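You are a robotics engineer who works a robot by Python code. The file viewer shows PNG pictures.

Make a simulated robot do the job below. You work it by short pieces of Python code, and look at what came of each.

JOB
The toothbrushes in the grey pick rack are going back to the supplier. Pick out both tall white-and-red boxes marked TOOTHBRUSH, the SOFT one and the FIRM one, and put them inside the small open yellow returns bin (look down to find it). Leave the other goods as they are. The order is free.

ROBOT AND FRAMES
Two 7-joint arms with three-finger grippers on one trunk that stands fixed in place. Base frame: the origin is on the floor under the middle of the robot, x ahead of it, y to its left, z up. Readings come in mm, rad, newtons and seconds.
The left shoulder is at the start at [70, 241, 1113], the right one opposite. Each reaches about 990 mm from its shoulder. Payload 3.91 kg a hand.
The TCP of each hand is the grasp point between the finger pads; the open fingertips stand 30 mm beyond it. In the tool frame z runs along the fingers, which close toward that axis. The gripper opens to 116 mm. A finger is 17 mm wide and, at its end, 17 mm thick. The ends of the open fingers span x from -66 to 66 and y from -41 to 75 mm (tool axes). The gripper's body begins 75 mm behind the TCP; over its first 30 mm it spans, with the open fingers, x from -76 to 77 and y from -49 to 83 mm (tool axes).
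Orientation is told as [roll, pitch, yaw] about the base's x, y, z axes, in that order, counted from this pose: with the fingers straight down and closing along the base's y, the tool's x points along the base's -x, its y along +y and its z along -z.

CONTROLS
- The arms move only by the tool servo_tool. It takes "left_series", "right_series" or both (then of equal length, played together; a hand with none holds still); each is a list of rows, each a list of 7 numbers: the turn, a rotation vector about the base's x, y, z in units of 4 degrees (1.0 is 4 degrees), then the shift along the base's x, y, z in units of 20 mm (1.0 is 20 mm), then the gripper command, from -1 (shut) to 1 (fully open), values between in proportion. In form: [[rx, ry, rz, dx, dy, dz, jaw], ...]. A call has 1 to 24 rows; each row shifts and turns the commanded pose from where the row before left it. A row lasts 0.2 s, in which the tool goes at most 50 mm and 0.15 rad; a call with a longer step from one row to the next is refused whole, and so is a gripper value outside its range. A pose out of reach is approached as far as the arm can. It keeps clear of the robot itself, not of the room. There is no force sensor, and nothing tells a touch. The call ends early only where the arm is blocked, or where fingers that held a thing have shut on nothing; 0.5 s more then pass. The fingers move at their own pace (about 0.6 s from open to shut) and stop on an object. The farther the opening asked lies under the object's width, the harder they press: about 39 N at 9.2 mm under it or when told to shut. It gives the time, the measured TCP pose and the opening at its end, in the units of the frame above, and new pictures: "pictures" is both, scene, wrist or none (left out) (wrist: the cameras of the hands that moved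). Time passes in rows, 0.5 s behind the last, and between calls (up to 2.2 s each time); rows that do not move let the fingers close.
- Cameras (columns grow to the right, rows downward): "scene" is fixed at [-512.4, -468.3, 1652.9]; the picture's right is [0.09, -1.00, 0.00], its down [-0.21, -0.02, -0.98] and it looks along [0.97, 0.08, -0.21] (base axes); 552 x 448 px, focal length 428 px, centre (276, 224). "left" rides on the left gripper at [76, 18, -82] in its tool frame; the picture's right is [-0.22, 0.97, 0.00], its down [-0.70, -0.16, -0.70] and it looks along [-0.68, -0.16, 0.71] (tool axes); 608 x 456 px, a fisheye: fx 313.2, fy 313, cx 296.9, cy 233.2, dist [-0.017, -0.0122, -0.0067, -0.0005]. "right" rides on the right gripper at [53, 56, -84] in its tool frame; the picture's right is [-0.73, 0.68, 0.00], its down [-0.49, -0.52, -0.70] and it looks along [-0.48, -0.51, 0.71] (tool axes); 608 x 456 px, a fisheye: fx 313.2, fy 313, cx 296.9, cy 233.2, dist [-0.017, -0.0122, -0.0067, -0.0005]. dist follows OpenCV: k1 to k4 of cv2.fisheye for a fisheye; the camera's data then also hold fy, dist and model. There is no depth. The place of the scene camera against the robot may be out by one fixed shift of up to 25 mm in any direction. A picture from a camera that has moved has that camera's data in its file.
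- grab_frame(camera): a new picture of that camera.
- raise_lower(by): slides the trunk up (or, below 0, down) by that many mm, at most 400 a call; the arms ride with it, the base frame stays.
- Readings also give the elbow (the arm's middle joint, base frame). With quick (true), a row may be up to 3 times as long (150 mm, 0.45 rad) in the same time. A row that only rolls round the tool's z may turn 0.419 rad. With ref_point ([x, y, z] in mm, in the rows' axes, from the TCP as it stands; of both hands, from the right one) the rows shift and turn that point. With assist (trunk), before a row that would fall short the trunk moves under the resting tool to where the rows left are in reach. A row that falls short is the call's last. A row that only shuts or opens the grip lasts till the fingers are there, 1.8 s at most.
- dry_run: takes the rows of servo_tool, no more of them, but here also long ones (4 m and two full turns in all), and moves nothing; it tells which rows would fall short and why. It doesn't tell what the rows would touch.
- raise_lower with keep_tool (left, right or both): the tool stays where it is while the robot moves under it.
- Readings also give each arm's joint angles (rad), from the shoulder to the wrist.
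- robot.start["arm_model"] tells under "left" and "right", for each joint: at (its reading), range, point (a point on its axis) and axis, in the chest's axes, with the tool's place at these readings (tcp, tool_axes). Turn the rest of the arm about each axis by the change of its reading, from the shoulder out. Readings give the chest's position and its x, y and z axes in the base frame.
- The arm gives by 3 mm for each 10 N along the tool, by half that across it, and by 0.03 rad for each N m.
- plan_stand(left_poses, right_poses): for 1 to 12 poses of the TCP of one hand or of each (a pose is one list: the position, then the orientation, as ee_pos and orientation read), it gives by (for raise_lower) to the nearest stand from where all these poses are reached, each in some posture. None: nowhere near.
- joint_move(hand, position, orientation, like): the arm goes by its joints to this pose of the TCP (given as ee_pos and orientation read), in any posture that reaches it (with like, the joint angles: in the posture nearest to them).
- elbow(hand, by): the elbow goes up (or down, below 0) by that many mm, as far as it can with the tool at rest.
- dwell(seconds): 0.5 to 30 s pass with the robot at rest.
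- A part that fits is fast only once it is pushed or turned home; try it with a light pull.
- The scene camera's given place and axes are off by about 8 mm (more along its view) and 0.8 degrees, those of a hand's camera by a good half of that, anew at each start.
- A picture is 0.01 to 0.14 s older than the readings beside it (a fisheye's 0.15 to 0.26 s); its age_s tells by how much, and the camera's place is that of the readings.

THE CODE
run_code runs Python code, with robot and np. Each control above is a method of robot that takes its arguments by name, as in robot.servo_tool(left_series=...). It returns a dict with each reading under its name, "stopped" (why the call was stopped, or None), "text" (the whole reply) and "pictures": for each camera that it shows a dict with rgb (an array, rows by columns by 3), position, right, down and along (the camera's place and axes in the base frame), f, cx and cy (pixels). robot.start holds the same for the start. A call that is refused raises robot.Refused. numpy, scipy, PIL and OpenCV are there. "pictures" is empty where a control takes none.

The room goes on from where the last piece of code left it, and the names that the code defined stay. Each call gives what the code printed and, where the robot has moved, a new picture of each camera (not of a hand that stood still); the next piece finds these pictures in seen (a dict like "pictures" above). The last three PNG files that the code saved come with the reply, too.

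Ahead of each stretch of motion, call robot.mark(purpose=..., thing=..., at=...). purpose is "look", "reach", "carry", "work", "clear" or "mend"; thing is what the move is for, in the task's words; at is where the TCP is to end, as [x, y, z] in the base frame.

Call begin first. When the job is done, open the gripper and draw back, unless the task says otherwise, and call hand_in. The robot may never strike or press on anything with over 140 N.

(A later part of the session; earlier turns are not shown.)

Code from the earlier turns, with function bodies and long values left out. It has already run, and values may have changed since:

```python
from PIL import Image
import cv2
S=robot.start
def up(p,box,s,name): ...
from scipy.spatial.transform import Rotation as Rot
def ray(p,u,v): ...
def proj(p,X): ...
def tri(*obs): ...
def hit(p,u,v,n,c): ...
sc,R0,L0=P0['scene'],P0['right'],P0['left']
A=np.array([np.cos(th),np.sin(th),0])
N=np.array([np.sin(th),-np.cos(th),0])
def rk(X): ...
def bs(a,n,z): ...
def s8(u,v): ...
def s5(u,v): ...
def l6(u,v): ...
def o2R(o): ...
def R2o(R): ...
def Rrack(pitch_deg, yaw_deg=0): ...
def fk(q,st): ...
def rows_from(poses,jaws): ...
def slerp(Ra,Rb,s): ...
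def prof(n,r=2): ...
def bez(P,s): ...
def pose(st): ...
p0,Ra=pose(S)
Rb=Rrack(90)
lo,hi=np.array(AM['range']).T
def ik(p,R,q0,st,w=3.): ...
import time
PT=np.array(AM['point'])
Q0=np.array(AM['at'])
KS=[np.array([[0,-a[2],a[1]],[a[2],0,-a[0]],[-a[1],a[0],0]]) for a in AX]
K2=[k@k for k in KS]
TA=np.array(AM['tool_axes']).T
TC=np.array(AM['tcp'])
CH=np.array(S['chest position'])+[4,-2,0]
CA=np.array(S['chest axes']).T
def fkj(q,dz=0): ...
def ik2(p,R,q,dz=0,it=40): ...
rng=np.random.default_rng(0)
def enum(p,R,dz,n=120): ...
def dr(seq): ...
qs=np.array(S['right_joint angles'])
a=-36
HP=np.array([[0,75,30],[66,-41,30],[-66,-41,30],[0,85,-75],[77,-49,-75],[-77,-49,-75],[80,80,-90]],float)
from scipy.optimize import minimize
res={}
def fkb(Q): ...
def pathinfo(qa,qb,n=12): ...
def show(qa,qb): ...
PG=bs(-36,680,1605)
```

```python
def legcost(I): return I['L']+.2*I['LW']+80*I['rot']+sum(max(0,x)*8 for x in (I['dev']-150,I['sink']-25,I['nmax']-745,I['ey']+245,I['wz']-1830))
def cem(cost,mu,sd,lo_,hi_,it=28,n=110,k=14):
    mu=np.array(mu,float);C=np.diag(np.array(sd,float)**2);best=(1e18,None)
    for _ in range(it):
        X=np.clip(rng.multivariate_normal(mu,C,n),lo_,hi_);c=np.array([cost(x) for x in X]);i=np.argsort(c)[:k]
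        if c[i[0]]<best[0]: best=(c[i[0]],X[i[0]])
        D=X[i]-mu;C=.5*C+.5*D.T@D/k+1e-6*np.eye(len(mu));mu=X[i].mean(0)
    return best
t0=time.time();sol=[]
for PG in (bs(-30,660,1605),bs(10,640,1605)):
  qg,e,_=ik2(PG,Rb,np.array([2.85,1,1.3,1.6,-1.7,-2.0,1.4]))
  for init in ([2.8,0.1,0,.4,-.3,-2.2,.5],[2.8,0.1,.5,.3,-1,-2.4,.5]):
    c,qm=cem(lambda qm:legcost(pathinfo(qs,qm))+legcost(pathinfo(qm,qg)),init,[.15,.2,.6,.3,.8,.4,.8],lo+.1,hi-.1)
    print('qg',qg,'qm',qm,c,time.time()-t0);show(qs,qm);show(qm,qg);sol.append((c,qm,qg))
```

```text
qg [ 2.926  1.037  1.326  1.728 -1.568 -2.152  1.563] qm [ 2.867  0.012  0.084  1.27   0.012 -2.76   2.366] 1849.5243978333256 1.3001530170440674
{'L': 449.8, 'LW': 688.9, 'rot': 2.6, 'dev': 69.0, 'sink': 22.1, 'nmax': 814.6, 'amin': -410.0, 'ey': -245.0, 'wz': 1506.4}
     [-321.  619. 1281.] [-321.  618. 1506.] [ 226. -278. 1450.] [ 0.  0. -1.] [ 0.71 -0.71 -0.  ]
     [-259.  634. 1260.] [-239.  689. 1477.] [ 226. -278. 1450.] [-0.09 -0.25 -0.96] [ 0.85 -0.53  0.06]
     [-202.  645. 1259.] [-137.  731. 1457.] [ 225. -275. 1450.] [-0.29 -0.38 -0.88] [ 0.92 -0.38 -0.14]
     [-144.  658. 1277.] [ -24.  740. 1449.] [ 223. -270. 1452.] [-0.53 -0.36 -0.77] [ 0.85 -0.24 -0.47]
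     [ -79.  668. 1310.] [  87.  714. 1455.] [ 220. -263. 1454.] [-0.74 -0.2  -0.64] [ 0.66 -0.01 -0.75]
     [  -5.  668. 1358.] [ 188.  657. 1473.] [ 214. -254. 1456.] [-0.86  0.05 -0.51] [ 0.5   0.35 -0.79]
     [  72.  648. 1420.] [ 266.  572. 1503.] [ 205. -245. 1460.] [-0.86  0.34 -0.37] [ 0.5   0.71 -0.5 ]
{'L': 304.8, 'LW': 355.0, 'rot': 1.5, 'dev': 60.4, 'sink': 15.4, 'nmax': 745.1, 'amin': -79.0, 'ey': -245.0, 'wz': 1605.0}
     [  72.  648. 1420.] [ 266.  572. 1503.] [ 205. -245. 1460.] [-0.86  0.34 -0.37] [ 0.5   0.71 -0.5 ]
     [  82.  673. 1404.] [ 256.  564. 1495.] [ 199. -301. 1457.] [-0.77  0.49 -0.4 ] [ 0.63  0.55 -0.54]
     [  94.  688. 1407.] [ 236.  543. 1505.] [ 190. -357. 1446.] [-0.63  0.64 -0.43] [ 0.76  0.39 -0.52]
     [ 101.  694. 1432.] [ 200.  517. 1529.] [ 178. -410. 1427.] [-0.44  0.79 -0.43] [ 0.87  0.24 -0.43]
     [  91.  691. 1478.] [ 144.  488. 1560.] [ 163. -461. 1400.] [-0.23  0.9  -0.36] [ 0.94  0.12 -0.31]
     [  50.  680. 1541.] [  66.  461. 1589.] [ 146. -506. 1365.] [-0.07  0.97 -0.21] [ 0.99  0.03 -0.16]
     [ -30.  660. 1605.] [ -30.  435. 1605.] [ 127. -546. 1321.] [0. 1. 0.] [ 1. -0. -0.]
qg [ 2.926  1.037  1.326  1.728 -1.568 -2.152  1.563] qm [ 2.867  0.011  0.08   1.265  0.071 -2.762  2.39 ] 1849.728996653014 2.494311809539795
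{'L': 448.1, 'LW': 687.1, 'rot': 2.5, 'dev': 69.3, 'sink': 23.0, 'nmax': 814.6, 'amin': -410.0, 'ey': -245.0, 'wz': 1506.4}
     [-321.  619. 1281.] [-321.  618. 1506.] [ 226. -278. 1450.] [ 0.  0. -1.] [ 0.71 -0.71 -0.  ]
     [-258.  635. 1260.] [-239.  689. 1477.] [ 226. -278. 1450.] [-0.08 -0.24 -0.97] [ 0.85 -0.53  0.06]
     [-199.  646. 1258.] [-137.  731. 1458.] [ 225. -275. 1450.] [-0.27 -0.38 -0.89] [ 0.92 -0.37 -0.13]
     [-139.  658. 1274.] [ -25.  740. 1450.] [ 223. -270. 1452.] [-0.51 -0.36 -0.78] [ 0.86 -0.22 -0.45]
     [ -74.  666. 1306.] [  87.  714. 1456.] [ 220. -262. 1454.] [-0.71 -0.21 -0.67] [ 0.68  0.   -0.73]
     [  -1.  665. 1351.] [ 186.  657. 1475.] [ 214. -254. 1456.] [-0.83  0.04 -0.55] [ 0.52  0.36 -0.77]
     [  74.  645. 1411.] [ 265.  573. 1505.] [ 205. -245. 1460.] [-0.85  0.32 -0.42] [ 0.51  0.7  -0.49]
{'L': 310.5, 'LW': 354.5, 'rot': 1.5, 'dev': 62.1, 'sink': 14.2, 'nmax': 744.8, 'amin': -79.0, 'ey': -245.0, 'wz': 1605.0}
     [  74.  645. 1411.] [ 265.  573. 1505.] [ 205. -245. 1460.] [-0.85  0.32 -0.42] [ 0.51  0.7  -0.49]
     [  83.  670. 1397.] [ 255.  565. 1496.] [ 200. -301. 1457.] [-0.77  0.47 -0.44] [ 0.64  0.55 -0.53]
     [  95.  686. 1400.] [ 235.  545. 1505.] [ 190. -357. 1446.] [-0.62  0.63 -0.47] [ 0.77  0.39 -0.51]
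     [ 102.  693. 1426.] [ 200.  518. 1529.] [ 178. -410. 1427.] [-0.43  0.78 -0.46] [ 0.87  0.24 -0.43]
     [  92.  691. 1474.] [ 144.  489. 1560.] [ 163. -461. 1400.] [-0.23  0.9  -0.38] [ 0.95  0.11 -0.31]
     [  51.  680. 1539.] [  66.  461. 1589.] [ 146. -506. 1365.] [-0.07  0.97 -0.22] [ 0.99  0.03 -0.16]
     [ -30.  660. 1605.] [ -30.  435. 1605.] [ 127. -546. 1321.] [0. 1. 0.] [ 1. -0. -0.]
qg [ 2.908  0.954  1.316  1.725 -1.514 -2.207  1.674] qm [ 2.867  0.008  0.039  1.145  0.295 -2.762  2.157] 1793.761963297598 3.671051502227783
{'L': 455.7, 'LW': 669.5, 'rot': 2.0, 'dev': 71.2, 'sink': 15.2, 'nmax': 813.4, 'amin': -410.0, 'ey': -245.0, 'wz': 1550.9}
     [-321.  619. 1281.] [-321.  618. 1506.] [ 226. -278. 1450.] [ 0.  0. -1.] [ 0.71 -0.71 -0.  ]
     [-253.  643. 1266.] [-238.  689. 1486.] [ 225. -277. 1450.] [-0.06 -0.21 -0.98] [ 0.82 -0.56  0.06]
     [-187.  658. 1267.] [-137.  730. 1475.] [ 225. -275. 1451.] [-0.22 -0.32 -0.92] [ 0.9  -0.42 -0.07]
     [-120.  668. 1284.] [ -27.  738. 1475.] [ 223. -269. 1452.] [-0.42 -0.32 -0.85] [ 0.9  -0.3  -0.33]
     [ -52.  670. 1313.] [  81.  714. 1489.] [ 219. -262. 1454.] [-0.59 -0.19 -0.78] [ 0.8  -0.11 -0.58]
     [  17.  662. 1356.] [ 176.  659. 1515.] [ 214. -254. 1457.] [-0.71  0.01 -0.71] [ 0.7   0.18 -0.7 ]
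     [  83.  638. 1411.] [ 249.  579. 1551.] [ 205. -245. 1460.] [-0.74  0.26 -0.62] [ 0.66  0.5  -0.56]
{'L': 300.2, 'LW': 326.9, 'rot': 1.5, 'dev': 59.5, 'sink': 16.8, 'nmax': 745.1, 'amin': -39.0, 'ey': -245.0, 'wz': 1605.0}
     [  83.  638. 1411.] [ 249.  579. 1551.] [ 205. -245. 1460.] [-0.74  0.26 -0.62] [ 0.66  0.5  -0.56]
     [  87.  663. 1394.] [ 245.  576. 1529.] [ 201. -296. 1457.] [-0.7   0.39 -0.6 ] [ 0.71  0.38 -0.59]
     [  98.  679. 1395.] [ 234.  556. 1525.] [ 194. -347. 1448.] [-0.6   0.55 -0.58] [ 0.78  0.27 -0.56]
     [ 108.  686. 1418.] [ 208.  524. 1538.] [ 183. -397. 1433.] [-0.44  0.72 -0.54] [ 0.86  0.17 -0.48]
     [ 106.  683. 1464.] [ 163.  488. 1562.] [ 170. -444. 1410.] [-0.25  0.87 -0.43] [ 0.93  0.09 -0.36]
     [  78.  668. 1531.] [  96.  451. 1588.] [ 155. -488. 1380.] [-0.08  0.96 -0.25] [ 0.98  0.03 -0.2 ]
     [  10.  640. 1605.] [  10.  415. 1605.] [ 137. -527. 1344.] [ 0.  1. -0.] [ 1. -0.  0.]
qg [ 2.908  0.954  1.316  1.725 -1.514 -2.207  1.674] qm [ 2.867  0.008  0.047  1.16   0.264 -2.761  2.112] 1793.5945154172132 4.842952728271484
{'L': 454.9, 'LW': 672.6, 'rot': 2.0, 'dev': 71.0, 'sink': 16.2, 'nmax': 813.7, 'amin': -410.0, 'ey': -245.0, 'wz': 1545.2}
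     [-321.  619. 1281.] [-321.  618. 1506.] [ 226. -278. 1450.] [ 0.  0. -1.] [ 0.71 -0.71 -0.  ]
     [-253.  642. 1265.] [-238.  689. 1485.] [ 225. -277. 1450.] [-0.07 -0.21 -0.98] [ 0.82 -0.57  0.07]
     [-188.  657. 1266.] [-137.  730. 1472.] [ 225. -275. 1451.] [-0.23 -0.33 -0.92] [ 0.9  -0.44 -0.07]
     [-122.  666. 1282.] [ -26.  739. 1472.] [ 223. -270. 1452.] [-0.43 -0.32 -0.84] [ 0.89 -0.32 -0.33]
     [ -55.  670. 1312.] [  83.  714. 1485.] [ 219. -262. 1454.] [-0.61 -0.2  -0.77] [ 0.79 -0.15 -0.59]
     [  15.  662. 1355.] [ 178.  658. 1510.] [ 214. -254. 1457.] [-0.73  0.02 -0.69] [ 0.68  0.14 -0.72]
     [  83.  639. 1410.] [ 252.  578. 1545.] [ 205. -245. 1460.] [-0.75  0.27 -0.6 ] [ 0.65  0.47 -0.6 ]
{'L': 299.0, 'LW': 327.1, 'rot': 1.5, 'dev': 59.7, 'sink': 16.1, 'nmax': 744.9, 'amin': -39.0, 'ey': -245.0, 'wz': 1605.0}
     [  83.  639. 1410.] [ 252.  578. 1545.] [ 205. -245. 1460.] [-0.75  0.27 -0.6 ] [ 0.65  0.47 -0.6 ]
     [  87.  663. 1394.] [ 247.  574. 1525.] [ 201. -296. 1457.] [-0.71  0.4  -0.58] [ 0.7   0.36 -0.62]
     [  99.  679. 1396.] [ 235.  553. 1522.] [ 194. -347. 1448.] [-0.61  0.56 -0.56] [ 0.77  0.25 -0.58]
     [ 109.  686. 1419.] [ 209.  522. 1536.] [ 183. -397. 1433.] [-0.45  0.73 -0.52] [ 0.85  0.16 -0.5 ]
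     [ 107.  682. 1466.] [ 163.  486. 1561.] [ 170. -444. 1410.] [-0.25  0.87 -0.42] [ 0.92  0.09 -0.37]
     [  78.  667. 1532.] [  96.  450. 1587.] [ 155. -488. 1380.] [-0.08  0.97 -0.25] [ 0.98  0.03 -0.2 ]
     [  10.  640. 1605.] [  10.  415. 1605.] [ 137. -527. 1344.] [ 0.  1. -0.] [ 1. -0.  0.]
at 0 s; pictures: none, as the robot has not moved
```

```python
def legcost(I): return I['L']+.1*I['LW']+80*I['rot']+sum(max(0,x)*60 for x in (I['dev']-160,I['sink']-30,I['nmax']-750,I['ey']+240,I['wz']-1860))
t0=time.time();sol=[]
PG=bs(-20,660,1605)
qg,e,_=ik2(PG,Rb,np.array([2.8,1,1.4,1.6,-1.7,-2.0,1.4]))
for init in ([2.7,0.1,-1,.3,.8,-2.2,.0],[2.7,0.1,.5,.2,-.6,-2.2,.5],[2.8,0,0,.2,0,-2.2,.3]):
    c,qm=cem(lambda qm:legcost(pathinfo(qs,qm))+legcost(pathinfo(qm,qg)),init,[.1,.15,.4,.15,.5,.4,.6],lo+.1,hi-.1,it=40)
    print('1via',qm,c,time.time()-t0);sol.append((c,[qs,qm,qg]))
for init in ([2.7,0.0,-1.6,.7,1.3,-2.2,-.5, 2.7,0.2,1,.7,-1,-2.2,.8],[2.7,0.0,-1.6,.9,1.3,-2.5,-.5, 2.8,0.,0,.9,0,-2.5,.8],[2.6,0.0,-1.6,.4,1.3,-2.2,-.5, 2.6,0.2,1.3,.4,-1,-2.2,.8]):
    c,x=cem(lambda x:legcost(pathinfo(qs,x[:7]))+legcost(pathinfo(x[:7],x[7:]))+legcost(pathinfo(x[7:],qg)),init,[.1,.15,.3,.15,.4,.3,.5]*2,np.r_[lo,lo]+.1,np.r_[hi,hi]-.1,it=60,n=200,k=25)
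    print('2via',x,c,time.time()-t0);sol.append((c,[qs,x[:7],x[7:],qg]))
for L in (3,4):
    c,Q=min([s for s in sol if len(s[1])==L],key=lambda s:s[0]);print(c,np.array(Q))
    for a_,b_ in zip(Q[:-1],Q[1:]): show(a_,b_)
```

```text
1via [ 2.839 -0.053 -0.523  2.274  1.97  -2.708  0.654] 2002.081309449654 1.6585133075714111
1via [ 2.867  0.038  0.559  0.441 -0.266 -2.761  2.253] 5069.820471969479 3.335235595703125
1via [ 2.867  0.038  0.564  0.442 -0.29  -2.762  2.207] 5071.447266594581 4.98669695854187
2via [ 2.867  0.14  -1.461  0.31   1.361 -2.762  0.253  2.809  0.262  1.415  0.135 -1.022 -2.76   1.141] 962.8707133841868 11.782414436340332
2via [ 2.867 -0.081 -0.997  1.019  1.233 -2.741  0.393  2.867  0.113  0.281  1.131  0.114 -2.76   1.984] 1137.3256191959076 18.520907163619995
2via [ 2.867  0.137 -1.435  0.318  1.327 -2.762  0.24   2.807  0.258  1.409  0.136 -1.009 -2.762  1.14 ] 962.7416258884368 25.37907862663269
2002.081309449654 [[ 2.709  0.005 -1.669  1.534  1.103 -2.012 -0.979]
 [ 2.839 -0.053 -0.523  2.274  1.97  -2.708  0.654]
 [ 2.856  1.026  1.399  1.721 -1.578 -2.186  1.579]]
{'L': 551.6, 'LW': 505.3, 'rot': 1.7, 'dev': 102.6, 'sink': 3.0, 'nmax': 749.2, 'amin': -410.0, 'ey': -240.1, 'wz': 1506.4}
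     [-321.  619. 1281.] [-321.  618. 1506.] [ 226. -278. 1450.] [ 0.  0. -1.] [ 0.71 -0.71 -0.  ]
     [-232.  624. 1220.] [-287.  652. 1437.] [ 224. -274. 1451.] [ 0.25 -0.12 -0.96] [ 0.73 -0.63  0.27]
     [-142.  605. 1177.] [-238.  671. 1370.] [ 223. -269. 1452.] [ 0.43 -0.29 -0.86] [ 0.69 -0.51  0.52]
     [ -60.  566. 1150.] [-178.  674. 1308.] [ 221. -264. 1453.] [ 0.53 -0.48 -0.7 ] [ 0.63 -0.34  0.7 ]
     [   8.  512. 1136.] [-115.  659. 1253.] [ 218. -257. 1454.] [ 0.55 -0.66 -0.52] [ 0.59 -0.14  0.79]
     [  57.  446. 1132.] [ -54.  627. 1206.] [ 215. -249. 1456.] [ 0.5  -0.8  -0.33] [0.61 0.05 0.79]
     [  88.  376. 1135.] [  -1.  580. 1167.] [ 211. -240. 1458.] [ 0.39 -0.91 -0.14] [0.68 0.19 0.71]
{'L': 812.4, 'LW': 718.8, 'rot': 4.4, 'dev': 155.6, 'sink': 30.0, 'nmax': 706.1, 'amin': -69.0, 'ey': -240.1, 'wz': 1605.0}
     [  88.  376. 1135.] [  -1.  580. 1167.] [ 211. -240. 1458.] [ 0.39 -0.91 -0.14] [0.68 0.19 0.71]
     [  33.  358. 1118.] [  91.  571. 1160.] [ 212. -297. 1453.] [-0.26 -0.95 -0.19] [ 0.82 -0.32  0.48]
     [  11.  413. 1105.] [ 170.  541. 1200.] [ 208. -352. 1441.] [-0.71 -0.57 -0.42] [ 0.53 -0.82  0.21]
     [  56.  505. 1124.] [ 213.  502. 1285.] [ 199. -404. 1423.] [-0.7   0.01 -0.72] [ 0.22 -0.95 -0.23]
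     [ 127.  590. 1225.] [ 199.  468. 1400.] [ 184. -455. 1398.] [-0.32  0.54 -0.77] [ 0.32 -0.71 -0.63]
     [ 127.  644. 1412.] [ 121.  445. 1517.] [ 164. -502. 1364.] [ 0.03  0.88 -0.46] [ 0.75 -0.33 -0.58]
     [ -20.  660. 1605.] [ -20.  435. 1605.] [ 141. -543. 1321.] [0. 1. 0.] [ 1. -0. -0.]
962.7416258884368 [[ 2.709  0.005 -1.669  1.534  1.103 -2.012 -0.979]
 [ 2.867  0.137 -1.435  0.318  1.327 -2.762  0.24 ]
 [ 2.807  0.258  1.409  0.136 -1.009 -2.762  1.14 ]
 [ 2.856  1.026  1.399  1.721 -1.578 -2.186  1.579]]
{'L': 373.5, 'LW': 397.0, 'rot': 0.7, 'dev': 48.3, 'sink': 0.0, 'nmax': 749.9, 'amin': -410.0, 'ey': -277.6, 'wz': 1807.5}
     [-321.  619. 1281.] [-321.  618. 1506.] [ 226. -278. 1450.] [ 0.  0. -1.] [ 0.71 -0.71 -0.  ]
     [-307.  646. 1341.] [-295.  638. 1566.] [ 218. -286. 1452.] [-0.06  0.04 -1.  ] [ 0.72 -0.69 -0.07]
     [-290.  663. 1401.] [-263.  644. 1624.] [ 210. -294. 1455.] [-0.12  0.08 -0.99] [ 0.74 -0.66 -0.15]
     [-272.  669. 1460.] [-228.  637. 1679.] [ 201. -302. 1456.] [-0.2   0.14 -0.97] [ 0.75 -0.61 -0.24]
     [-254.  664. 1518.] [-193.  616. 1729.] [ 193. -310. 1458.] [-0.27  0.22 -0.94] [ 0.76 -0.55 -0.35]
     [-237.  649. 1573.] [-158.  581. 1772.] [ 185. -318. 1459.] [-0.35  0.3  -0.89] [ 0.76 -0.46 -0.46]
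     [-223.  623. 1624.] [-128.  533. 1807.] [ 176. -326. 1460.] [-0.42  0.4  -0.81] [ 0.75 -0.35 -0.56]
{'L': 187.5, 'LW': 204.9, 'rot': 0.7, 'dev': 35.3, 'sink': 10.4, 'nmax': 748.6, 'amin': -299.5, 'ey': -305.2, 'wz': 1817.1}
     [-223.  623. 1624.] [-128.  533. 1807.] [ 176. -326. 1460.] [-0.42  0.4  -0.81] [ 0.75 -0.35 -0.56]
     [-177.  652. 1614.] [ -79.  560. 1795.] [ 193. -328. 1454.] [-0.43  0.41 -0.8 ] [ 0.74 -0.34 -0.58]
     [-132.  667. 1616.] [ -36.  562. 1790.] [ 206. -324. 1450.] [-0.43  0.46 -0.78] [ 0.75 -0.3  -0.59]
     [ -96.  669. 1626.] [  -9.  547. 1794.] [ 214. -316. 1449.] [-0.39  0.54 -0.75] [ 0.78 -0.24 -0.58]
     [ -74.  665. 1641.] [  -2.  527. 1803.] [ 214. -309. 1450.] [-0.32  0.62 -0.72] [ 0.84 -0.17 -0.52]
     [ -67.  661. 1653.] [ -16.  510. 1812.] [ 209. -305. 1453.] [-0.23  0.67 -0.71] [ 0.92 -0.1  -0.39]
     [ -71.  662. 1658.] [ -42.  505. 1817.] [ 199. -307. 1457.] [-0.13  0.7  -0.71] [ 0.98 -0.04 -0.21]
{'L': 131.5, 'LW': 232.5, 'rot': 0.9, 'dev': 40.6, 'sink': 0.0, 'nmax': 749.8, 'amin': -126.2, 'ey': -306.8, 'wz': 1817.1}
     [ -71.  662. 1658.] [ -42.  505. 1817.] [ 199. -307. 1457.] [-0.13  0.7  -0.71] [ 0.98 -0.04 -0.21]
     [ -69.  680. 1670.] [ -32.  508. 1810.] [ 192. -353. 1447.] [-0.16  0.77 -0.62] [ 0.98  0.04 -0.21]
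     [ -65.  693. 1674.] [ -24.  505. 1790.] [ 185. -397. 1432.] [-0.18  0.84 -0.52] [ 0.98  0.09 -0.19]
     [ -57.  698. 1669.] [ -18.  496. 1759.] [ 175. -439. 1411.] [-0.17  0.9  -0.4 ] [ 0.98  0.12 -0.15]
     [ -47.  695. 1656.] [ -16.  481. 1717.] [ 165. -478. 1386.] [-0.14  0.95 -0.27] [ 0.99  0.12 -0.1 ]
     [ -35.  683. 1635.] [ -16.  461. 1666.] [ 153. -513. 1356.] [-0.08  0.99 -0.14] [ 1.    0.08 -0.05]
     [ -20.  660. 1605.] [ -20.  435. 1605.] [ 141. -543. 1321.] [0. 1. 0.] [ 1. -0. -0.]
at 0 s; pictures: none, as the robot has not moved
```

```python
SH=np.array([73,-243,1112.5])
def ext(q): return np.linalg.norm(fkb(q[None])[2][5][0]-SH)
def legcost(I): return I['L']+.1*I['LW']+80*I['rot']+sum(max(0,x)*60 for x in (I['dev']-120,I['sink']-15,I['nmax']-722,I['ey']+270,I['wz']-1830))
PG=bs(-30,650,1605)
qg,e,_=ik2(PG,Rb,np.array([2.7,1,1.55,1.6,-1.7,-2.0,1.4]));print(qg)
f=lambda x:legcost(pathinfo(qs,x[:7]))+legcost(pathinfo(x[:7],x[7:]))+legcost(pathinfo(x[7:],qg))+60*max(0,ext(x[:7])-746)+60*max(0,ext(x[7:])-746)
sol=[]
for _ in range(2):
    sol.append(cem(f,[2.8,0.05,-1.4,.6,1.3,-2.6,.2, 2.8,0.2,1.2,.55,-1,-2.6,1.1],[.08,.1,.3,.1,.4,.15,.4]*2,np.r_[lo,lo]+.12,np.r_[hi,hi]-.12,it=70,n=200,k=25));print(sol[-1])
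c,x=min(sol,key=lambda s:s[0]);Q=[qs,x[:7],x[7:],qg]
im=cv2.resize(sc['rgb'],None,fx=2,fy=2)
for a_,b_ in zip(Q[:-1],Q[1:]):
    show(a_,b_);I=pathinfo(a_,b_)
    for key,col in (('T',(0,255,0)),('W',(255,0,0)),('E',(0,0,255))):
        for X in I[key]:
            u=proj(sc,X)*2;cv2.circle(im,(int(u[0]),int(u[1])),4,col,-1)
Image.fromarray(im).save('a.png')
```

```text
[ 2.776  1.044  1.533  1.742 -1.563 -2.276  1.589]
(np.float64(1283.0235199893912), array([ 2.847, -0.014, -1.336,  0.709,  0.801, -2.736,  1.063,  2.847,  0.228,  1.072,  0.595, -1.004, -2.741,  1.759]))
(np.float64(1282.4630555203003), array([ 2.847, -0.013, -1.331,  0.7  ,  0.783, -2.739,  1.068,  2.847,  0.234,  1.081,  0.594, -1.   , -2.741,  1.753]))
{'L': 323.3, 'LW': 347.6, 'rot': 1.6, 'dev': 26.0, 'sink': 0.0, 'nmax': 721.9, 'amin': -410.0, 'ey': -270.1, 'wz': 1757.4}
     [-321.  619. 1281.] [-321.  618. 1506.] [ 226. -278. 1450.] [ 0.  0. -1.] [ 0.71 -0.71 -0.  ]
     [-310.  625. 1326.] [-290.  636. 1550.] [ 220. -277. 1452.] [-0.09 -0.05 -0.99] [ 0.82 -0.57 -0.05]
     [-300.  626. 1374.] [-255.  645. 1594.] [ 214. -276. 1455.] [-0.2  -0.08 -0.98] [ 0.9  -0.4  -0.15]
     [-290.  622. 1426.] [-217.  644. 1638.] [ 207. -274. 1458.] [-0.32 -0.1  -0.94] [ 0.93 -0.2  -0.3 ]
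     [-279.  612. 1479.] [-179.  632. 1680.] [ 201. -273. 1460.] [-0.44 -0.09 -0.89] [ 0.89  0.04 -0.45]
     [-267.  595. 1534.] [-142.  611. 1720.] [ 195. -272. 1463.] [-0.56 -0.07 -0.83] [ 0.78  0.3  -0.55]
     [-256.  569. 1588.] [-108.  579. 1757.] [ 189. -270. 1465.] [-0.66 -0.04 -0.75] [ 0.6   0.56 -0.56]
{'L': 397.6, 'LW': 457.9, 'rot': 1.3, 'dev': 109.3, 'sink': 12.1, 'nmax': 721.8, 'amin': -329.9, 'ey': -270.1, 'wz': 1787.8}
     [-256.  569. 1588.] [-108.  579. 1757.] [ 189. -270. 1465.] [-0.66 -0.04 -0.75] [ 0.6   0.56 -0.56]
     [-201.  625. 1576.] [ -34.  625. 1726.] [ 200. -280. 1460.] [-0.75  0.   -0.67] [ 0.58  0.48 -0.65]
     [-137.  662. 1576.] [  44.  632. 1708.] [ 207. -285. 1457.] [-0.8   0.13 -0.58] [ 0.57  0.45 -0.69]
     [ -71.  676. 1591.] [ 109.  605. 1706.] [ 211. -288. 1455.] [-0.8   0.32 -0.51] [ 0.6   0.45 -0.66]
     [ -16.  667. 1619.] [ 148.  553. 1722.] [ 210. -291. 1455.] [-0.73  0.51 -0.46] [ 0.68  0.48 -0.55]
     [  16.  641. 1659.] [ 154.  489. 1752.] [ 205. -294. 1456.] [-0.61  0.67 -0.41] [ 0.79  0.49 -0.37]
     [  16.  607. 1704.] [ 122.  428. 1788.] [ 195. -301. 1459.] [-0.47  0.8  -0.37] [ 0.88  0.46 -0.12]
{'L': 163.1, 'LW': 259.4, 'rot': 0.7, 'dev': 51.6, 'sink': 0.0, 'nmax': 721.7, 'amin': -79.0, 'ey': -301.3, 'wz': 1787.8}
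     [  16.  607. 1704.] [ 122.  428. 1788.] [ 195. -301. 1459.] [-0.47  0.8  -0.37] [ 0.88  0.46 -0.12]
     [  19.  642. 1683.] [ 112.  453. 1762.] [ 194. -349. 1448.] [-0.41  0.84 -0.35] [ 0.91  0.39 -0.14]
     [  20.  665. 1663.] [  96.  466. 1735.] [ 190. -395. 1431.] [-0.34  0.89 -0.32] [ 0.94  0.31 -0.14]
     [  16.  677. 1645.] [  72.  468. 1706.] [ 184. -439. 1408.] [-0.25  0.93 -0.27] [ 0.97  0.23 -0.12]
     [   6.  678. 1630.] [  42.  460. 1676.] [ 176. -479. 1381.] [-0.16  0.97 -0.2 ] [ 0.99  0.14 -0.09]
     [  -9.  669. 1617.] [   7.  446. 1643.] [ 165. -516. 1348.] [-0.07  0.99 -0.11] [ 1.    0.07 -0.04]
     [ -30.  650. 1605.] [ -30.  425. 1605.] [ 151. -547. 1312.] [0. 1. 0.] [ 1. -0. -0.]
at 0 s; pictures: a.png
```

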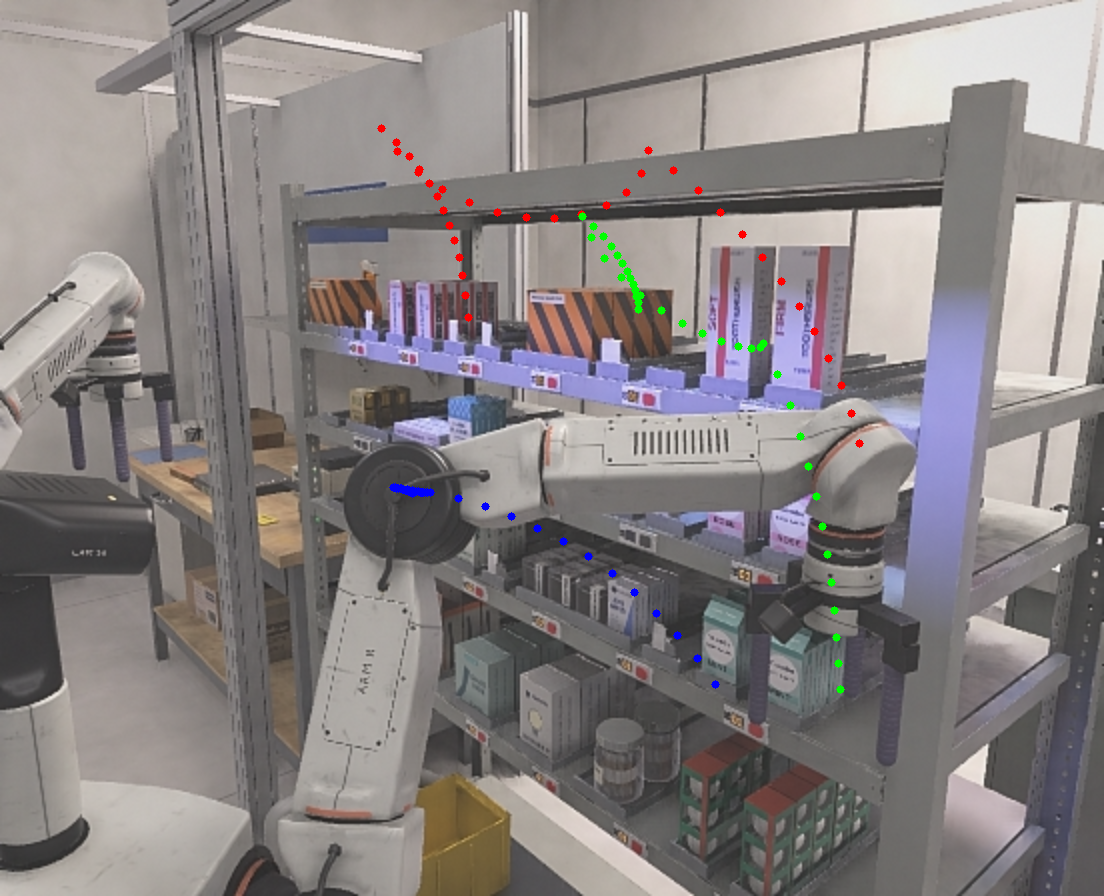

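```python
def jposes(qa,qb,n):
    T,RR,_=fkb(qa+(qb-qa)*np.linspace(0,1,n+1)[1:,None]); return [(t,Rot.from_matrix(R).as_matrix()) for t,R in zip(T,RR)]
seq=[(p0,Ra)]+jposes(Q[0],Q[1],4);print(dr(seq))
seq+=jposes(Q[1],Q[2],8);print(dr(seq))
seq+=jposes(Q[2],Q[3],4);print(dr(seq))
seq+=[(bs(-36,825,1630),Rb),(bs(-36,720,1630),Rb),(bs(285,560,950),Rrack(0)),(bs(285,560,755),Rrack(0))];print(dr(seq))
```

```text
every row is in reach
every row is in reach
right hand would fall short: row 16 (row 16: the arm would meet the robot's body; short by 40.0 mm and 0.192 rad; another posture of the arm reaches the last pose; with assist the robot looks for a place from which the rows are in reach)
right hand would fall short: row 16, 19, 20 (row 16: the arm would meet the robot's body; short by 40.0 mm and 0.192 rad; another posture of the arm reaches the last pose; with assist the robot looks for a place from which the rows are in reach)
at 0 s; pictures: scene
```

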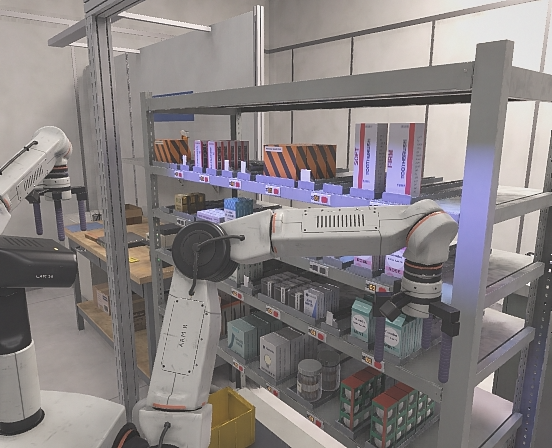

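```python
def legcost(I): return I['L']+.1*I['LW']+100*I['rot']+sum(max(0,x)*60 for x in (I['dev']-120,I['sink']-15,I['nmax']-734,I['ey']+270,I['wz']-1830))
PG=bs(-30,660,1605)
qg,e,_=ik2(PG,Rb,np.array([2.7,1,1.55,1.6,-1.7,-2.0,1.4]))
f=lambda x:legcost(pathinfo(qs,x[:7]))+legcost(pathinfo(x[:7],x[7:]))+legcost(pathinfo(x[7:],qg))+60*max(0,ext(x[:7])-753)+60*max(0,ext(x[7:])-753)
c,x=cem(f,x,[.05,.1,.2,.1,.3,.1,.4]*2,np.r_[lo,lo]+.12,np.r_[hi,hi]-.12,it=70,n=200,k=25)
Q=[qs,x[:7],x[7:],qg];print(c,np.array(Q))
for a_,b_ in zip(Q[:-1],Q[1:]): show(a_,b_)
assert c<1400
def jm(q):
    p,R,_,_=fkj(q);R=Rot.from_matrix(R).as_matrix()
    return robot.joint_move(hand='right',position=[float(v) for v in p],orientation=[float(v) for v in R2o(R)],like=[float(v) for v in q])
robot.mark(purpose='reach',thing='SOFT toothbrush box',at=[float(v) for v in bs(-36,820,1603)])
cur=jm(Q[1]);print(cur['text'])
```

```text
1227.4849213232956 [[ 2.709  0.005 -1.669  1.534  1.103 -2.012 -0.979]
 [ 2.847 -0.011 -1.273  0.653  0.954 -2.742  1.036]
 [ 2.847  0.269  1.146  0.496 -0.927 -2.74   1.754]
 [ 2.765  1.049  1.532  1.728 -1.594 -2.242  1.561]]
{'L': 325.5, 'LW': 369.9, 'rot': 1.4, 'dev': 31.8, 'sink': 0.0, 'nmax': 734.0, 'amin': -410.0, 'ey': -270.6, 'wz': 1763.4}
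     [-321.  619. 1281.] [-321.  618. 1506.] [ 226. -278. 1450.] [ 0.  0. -1.] [ 0.71 -0.71 -0.  ]
     [-303.  633. 1327.] [-286.  639. 1551.] [ 220. -277. 1452.] [-0.07 -0.03 -1.  ] [ 0.81 -0.59 -0.04]
     [-284.  640. 1374.] [-247.  650. 1596.] [ 214. -276. 1455.] [-0.17 -0.04 -0.99] [ 0.89 -0.44 -0.13]
     [-265.  642. 1424.] [-205.  649. 1641.] [ 208. -275. 1457.] [-0.27 -0.03 -0.96] [ 0.93 -0.26 -0.25]
     [-247.  636. 1476.] [-163.  636. 1684.] [ 202. -273. 1460.] [-0.37 -0.   -0.93] [ 0.93 -0.06 -0.37]
     [-230.  622. 1528.] [-123.  612. 1726.] [ 196. -272. 1462.] [-0.47  0.05 -0.88] [ 0.87  0.18 -0.46]
     [-214.  600. 1580.] [ -87.  576. 1763.] [ 190. -271. 1464.] [-0.57  0.11 -0.82] [ 0.77  0.43 -0.48]
{'L': 332.2, 'LW': 389.8, 'rot': 1.1, 'dev': 96.6, 'sink': 13.3, 'nmax': 733.5, 'amin': -282.6, 'ey': -270.6, 'wz': 1805.7}
     [-214.  600. 1580.] [ -87.  576. 1763.] [ 190. -271. 1464.] [-0.57  0.11 -0.82] [ 0.77  0.43 -0.48]
     [-163.  645. 1566.] [ -19.  615. 1736.] [ 201. -282. 1459.] [-0.64  0.14 -0.76] [ 0.74  0.37 -0.56]
     [-106.  672. 1568.] [  47.  617. 1723.] [ 208. -288. 1456.] [-0.68  0.24 -0.69] [ 0.73  0.34 -0.6 ]
     [ -53.  680. 1584.] [  97.  591. 1726.] [ 211. -293. 1454.] [-0.67  0.4  -0.63] [ 0.75  0.35 -0.57]
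     [ -13.  670. 1614.] [ 120.  546. 1745.] [ 209. -297. 1454.] [-0.59  0.56 -0.58] [ 0.8   0.37 -0.46]
     [   2.  650. 1652.] [ 110.  495. 1774.] [ 203. -303. 1456.] [-0.48  0.69 -0.54] [ 0.88  0.39 -0.27]
     [ -10.  627. 1691.] [  67.  450. 1806.] [ 192. -313. 1458.] [-0.34  0.79 -0.51] [ 0.92  0.39 -0.02]
{'L': 143.6, 'LW': 247.7, 'rot': 0.7, 'dev': 48.5, 'sink': 0.0, 'nmax': 733.7, 'amin': -79.0, 'ey': -313.1, 'wz': 1805.7}
     [ -10.  627. 1691.] [  67.  450. 1806.] [ 192. -313. 1458.] [-0.34  0.79 -0.51] [ 0.92  0.39 -0.02]
     [  -4.  659. 1675.] [  67.  473. 1779.] [ 192. -359. 1445.] [-0.32  0.83 -0.47] [ 0.94  0.33 -0.05]
     [  -1.  681. 1658.] [  60.  485. 1750.] [ 189. -403. 1427.] [-0.27  0.87 -0.41] [ 0.96  0.27 -0.06]
     [  -1.  691. 1643.] [  45.  485. 1718.] [ 184. -445. 1405.] [-0.21  0.92 -0.34] [ 0.98  0.2  -0.06]
     [  -6.  691. 1629.] [  25.  475. 1684.] [ 176. -483. 1377.] [-0.13  0.96 -0.24] [ 0.99  0.13 -0.04]
     [ -15.  681. 1617.] [  -1.  458. 1647.] [ 166. -518. 1345.] [-0.06  0.99 -0.13] [ 1.    0.06 -0.02]
     [ -30.  660. 1605.] [ -30.  435. 1605.] [ 153. -548. 1310.] [0. 1. 0.] [ 1. -0. -0.]
t: 4.9
left_ee_pos: [614.1, 240.5, 1402.9]
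left_orientation: [0.002, 0.002, 0.0]
left_width: 115.9
left_joint angles: [2.627, 0.066, 0.215, 0.586, 1.079, -2.826, 1.333]
left_elbow: [278.8, 256.7, 1419.9]
right_ee_pos: [271.2, -577.9, 1580.2]
right_orientation: [-0.526, -0.335, -1.106]
right_width: 115.7
right_joint angles: [2.848, -0.007, -1.278, 0.648, 0.953, -2.737, 1.028]
right_elbow: [186.9, -268.3, 1467.3]
trunk travel left (down, up): [-650.0, 190.0]
chest position: [4.4, -0.9, 1112.5]
chest axes: [[1.0, 0.0, -0.0032], [0.0, 1.0, 0.0005], [0.0032, -0.0005, 1.0]]
at 5 s; pictures: scene, right
```

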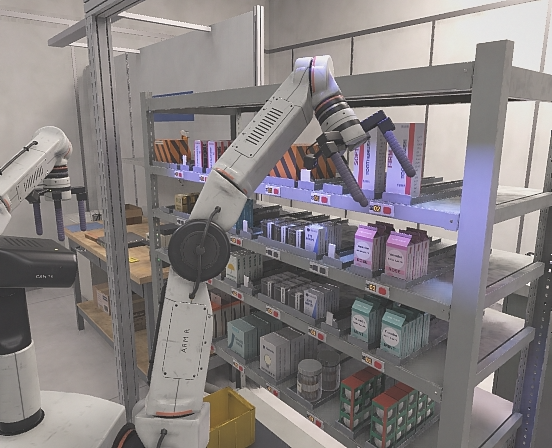

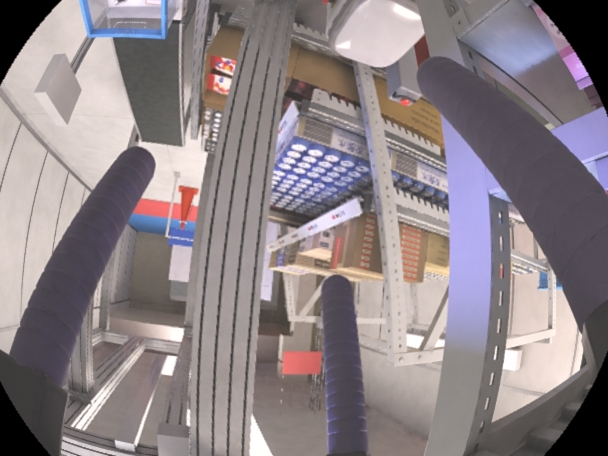

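```python
R1=seen['right'];S1=seen['scene']
print(R1['position'],R1['along'])
def az(p,u,v):
    o,d=ray(p,u,v); return round(np.degrees(np.arctan2(d[1],d[0])),1),round(np.degrees(np.arcsin(d[2])),1)
for uv in [(297,0),(275,140),(260,300),(250,440),(255,0),(215,140),(192,300),(188,440)]: print('R1',uv,az(R1,*uv))
for uv in [(250,29),(160,42),(80,103),(0,182),(250,9),(100,42),(0,98)]: print('R0',uv,az(R0,*uv))
print('rack post R1',[az(R1,*uv) for uv in [(447,150),(449,300),(425,450),(490,200),(488,320),(510,220)]])
print('rack post R0',[az(R0,*uv) for uv in [(285,200),(279,440),(329,200),(333,260)]])
up(R1,(0,0,608,456),2,'a.png')
```

```text
[ 325.2 -479.7 1602.3] [-0.461 -0.868 -0.184]
R1 (297, 0) (np.float64(-123.5), np.float64(-53.7))
R1 (275, 140) (np.float64(-124.0), np.float64(-27.2))
R1 (260, 300) (np.float64(-123.6), np.float64(2.2))
R1 (250, 440) (np.float64(-123.7), np.float64(28.3))
R1 (255, 0) (np.float64(-135.1), np.float64(-52.4))
R1 (215, 140) (np.float64(-136.0), np.float64(-25.7))
R1 (192, 300) (np.float64(-136.0), np.float64(3.5))
R1 (188, 440) (np.float64(-135.9), np.float64(29.3))
R0 (250, 29) (np.float64(-99.8), np.float64(-79.8))
R0 (160, 42) (np.float64(-122.8), np.float64(-65.5))
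R0 (80, 103) (np.float64(-119.1), np.float64(-48.6))
R0 (0, 182) (np.float64(-118.6), np.float64(-29.2))
R0 (250, 9) (np.float64(-120.8), np.float64(-81.7))
R0 (100, 42) (np.float64(-132.7), np.float64(-55.7))
R0 (0, 98) (np.float64(-133.3), np.float64(-35.7))
rack post R1 [(np.float64(-88.9), np.float64(-26.3)), (np.float64(-89.2), np.float64(0.2)), (np.float64(-89.5), np.float64(27.4)), (np.float64(-81.3), np.float64(-17.1)), (np.float64(-81.7), np.float64(3.6)), (np.float64(-77.6), np.float64(-13.5))]
rack post R0 [(np.float64(-50.6), np.float64(-51.8)), (np.float64(-50.2), np.float64(-7.4)), (np.float64(-37.7), np.float64(-51.5)), (np.float64(-38.4), np.float64(-40.5))]
at 5 s; pictures: a.png
```

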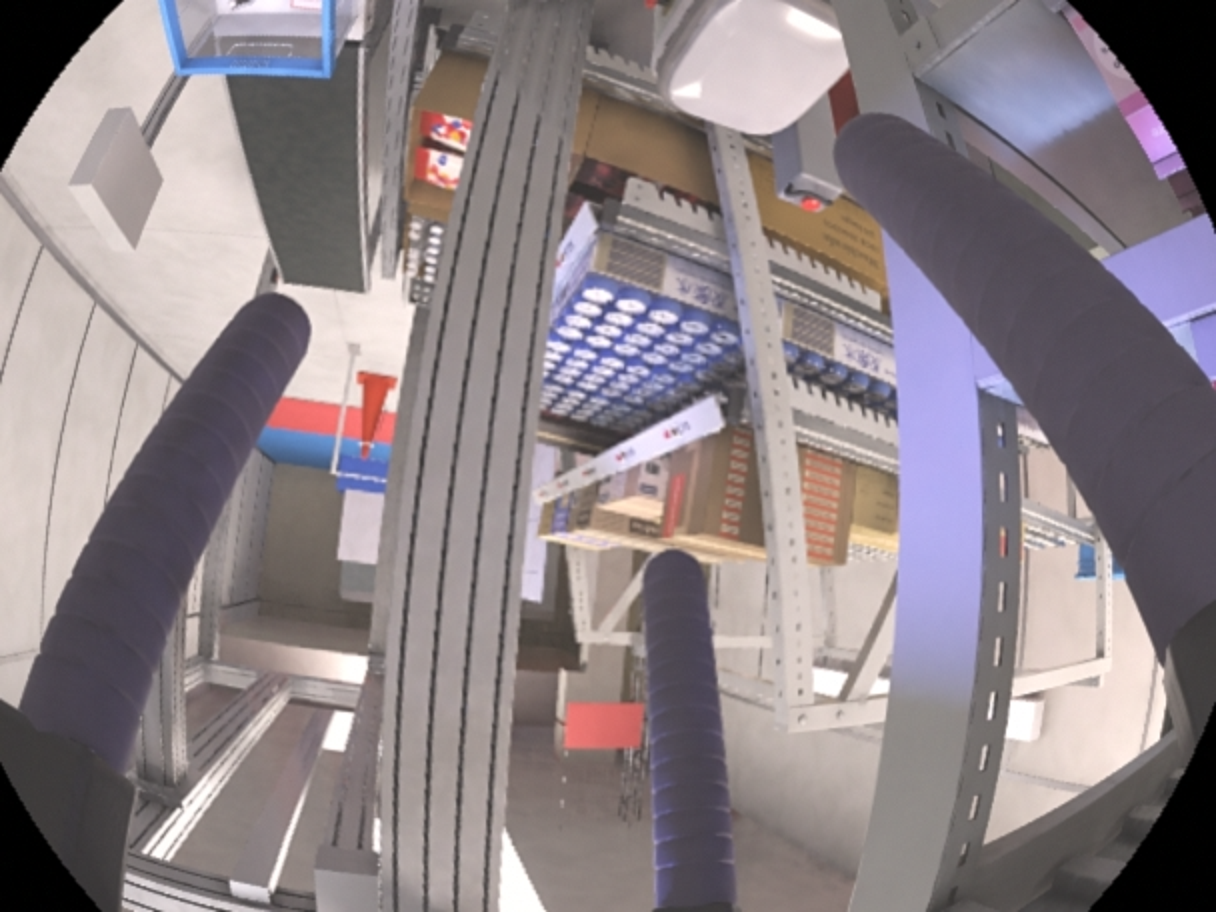

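```python
cur=jm(Q[2]);print(cur['t'],cur['right_joint angles'],cur['stopped'])
R2=robot.grab_frame(camera='right')['pictures']['right'];S2=robot.grab_frame(camera='scene')['pictures']['scene'];st2=cur
assert cur['stopped'] is None and np.abs(np.array(cur['right_joint angles'])-Q[2]).max()<.3
cur=jm(Q[3]);print(cur['text'])
up(R2,(0,0,608,456),2,'a.png')
```

```text
12.0 [2.855, 0.272, 1.133, 0.503, -0.925, -2.724, 1.744] None
Traceback (most recent call last):
  File "code18", line 5, in <module>
    cur=jm(Q[3]);print(cur['text'])
  File "code16", line 12, in jm
    return robot.joint_move(hand='right',position=[float(v) for v in p],orientation=[float(v) for v in R2o(R)],like=[float(v) for v in q])
           ~~~~~~~~~~~~~~~~^^^^^^^^^^^^^^^^^^^^^^^^^^^^^^^^^^^^^^^^^^^^^^^^^^^^^^^^^^^^^^^^^^^^^^^^^^^^^^^^^^^^^^^^^^^^^^^^^^^^^^^^^^^^^^^
Refused: it found no way there; nothing moved
at 12 s; pictures: scene, right
```

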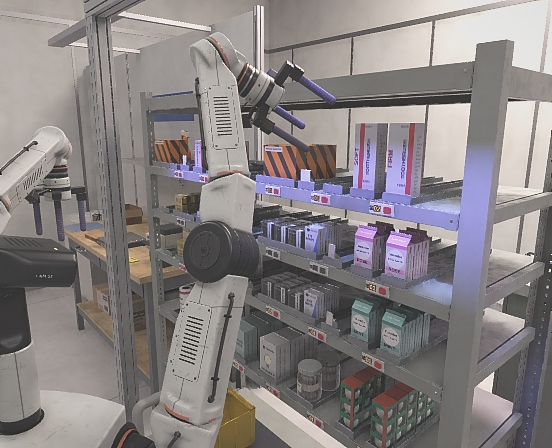

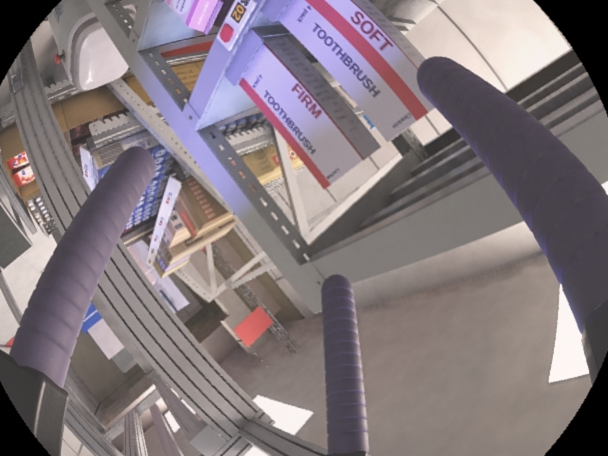

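```python
cur=st2;print(cur['text'])
p,R,_,_=fkj(Q[3]);print(p,R2o(Rot.from_matrix(R).as_matrix()),np.abs(o2R(R2o(Rot.from_matrix(R).as_matrix()))-Rb).max())
pc,Rc=pose(cur)
for n in (660,700,740):
    seq=[(pc,Rc),(bs(-36,n,1605),Rb),(bs(-36,840,1605),Rb),(bs(-36,840,1635),Rb),(bs(-36,745,1635),Rb),(bs(285,560,950),Rrack(0)),(bs(285,560,755),Rrack(0)),(bs(285,560,950),Rrack(0)),(bs(-136,740,1605),Rb),(bs(-136,840,1605),Rb),(bs(-136,840,1635),Rb),(bs(-136,745,1635),Rb)]
    print(n,dr(seq))
up(R2,(190,0,450,200),6,'a.png');up(S2,(330,100,480,240),8,'b.png')
```

```text
t: 12.0
left_ee_pos: [614.2, 240.8, 1402.8]
left_orientation: [0.002, 0.002, 0.0]
left_width: 115.9
left_joint angles: [2.63, 0.068, 0.216, 0.592, 1.068, -2.817, 1.325]
left_elbow: [279.2, 257.3, 1423.0]
right_ee_pos: [436.4, -449.9, 1691.8]
right_orientation: [-0.038, -1.037, -1.152]
right_width: 115.7
right_joint angles: [2.855, 0.272, 1.133, 0.503, -0.925, -2.724, 1.744]
right_elbow: [187.4, -313.2, 1461.4]
trunk travel left (down, up): [-650.0, 190.0]
chest position: [4.6, -0.7, 1113.0]
chest axes: [[1.0, 0.0, -0.0033], [0.0, 1.0, 0.0003], [0.0033, -0.0003, 1.0]]
[ 445.46  -487.884 1605.008] [-2.631 -1.571  1.845] 0.0001280025099891102
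660 every row is in reach
700 every row is in reach
740 every row is in reach
at 12 s; pictures: scene, a.png, b.png
```

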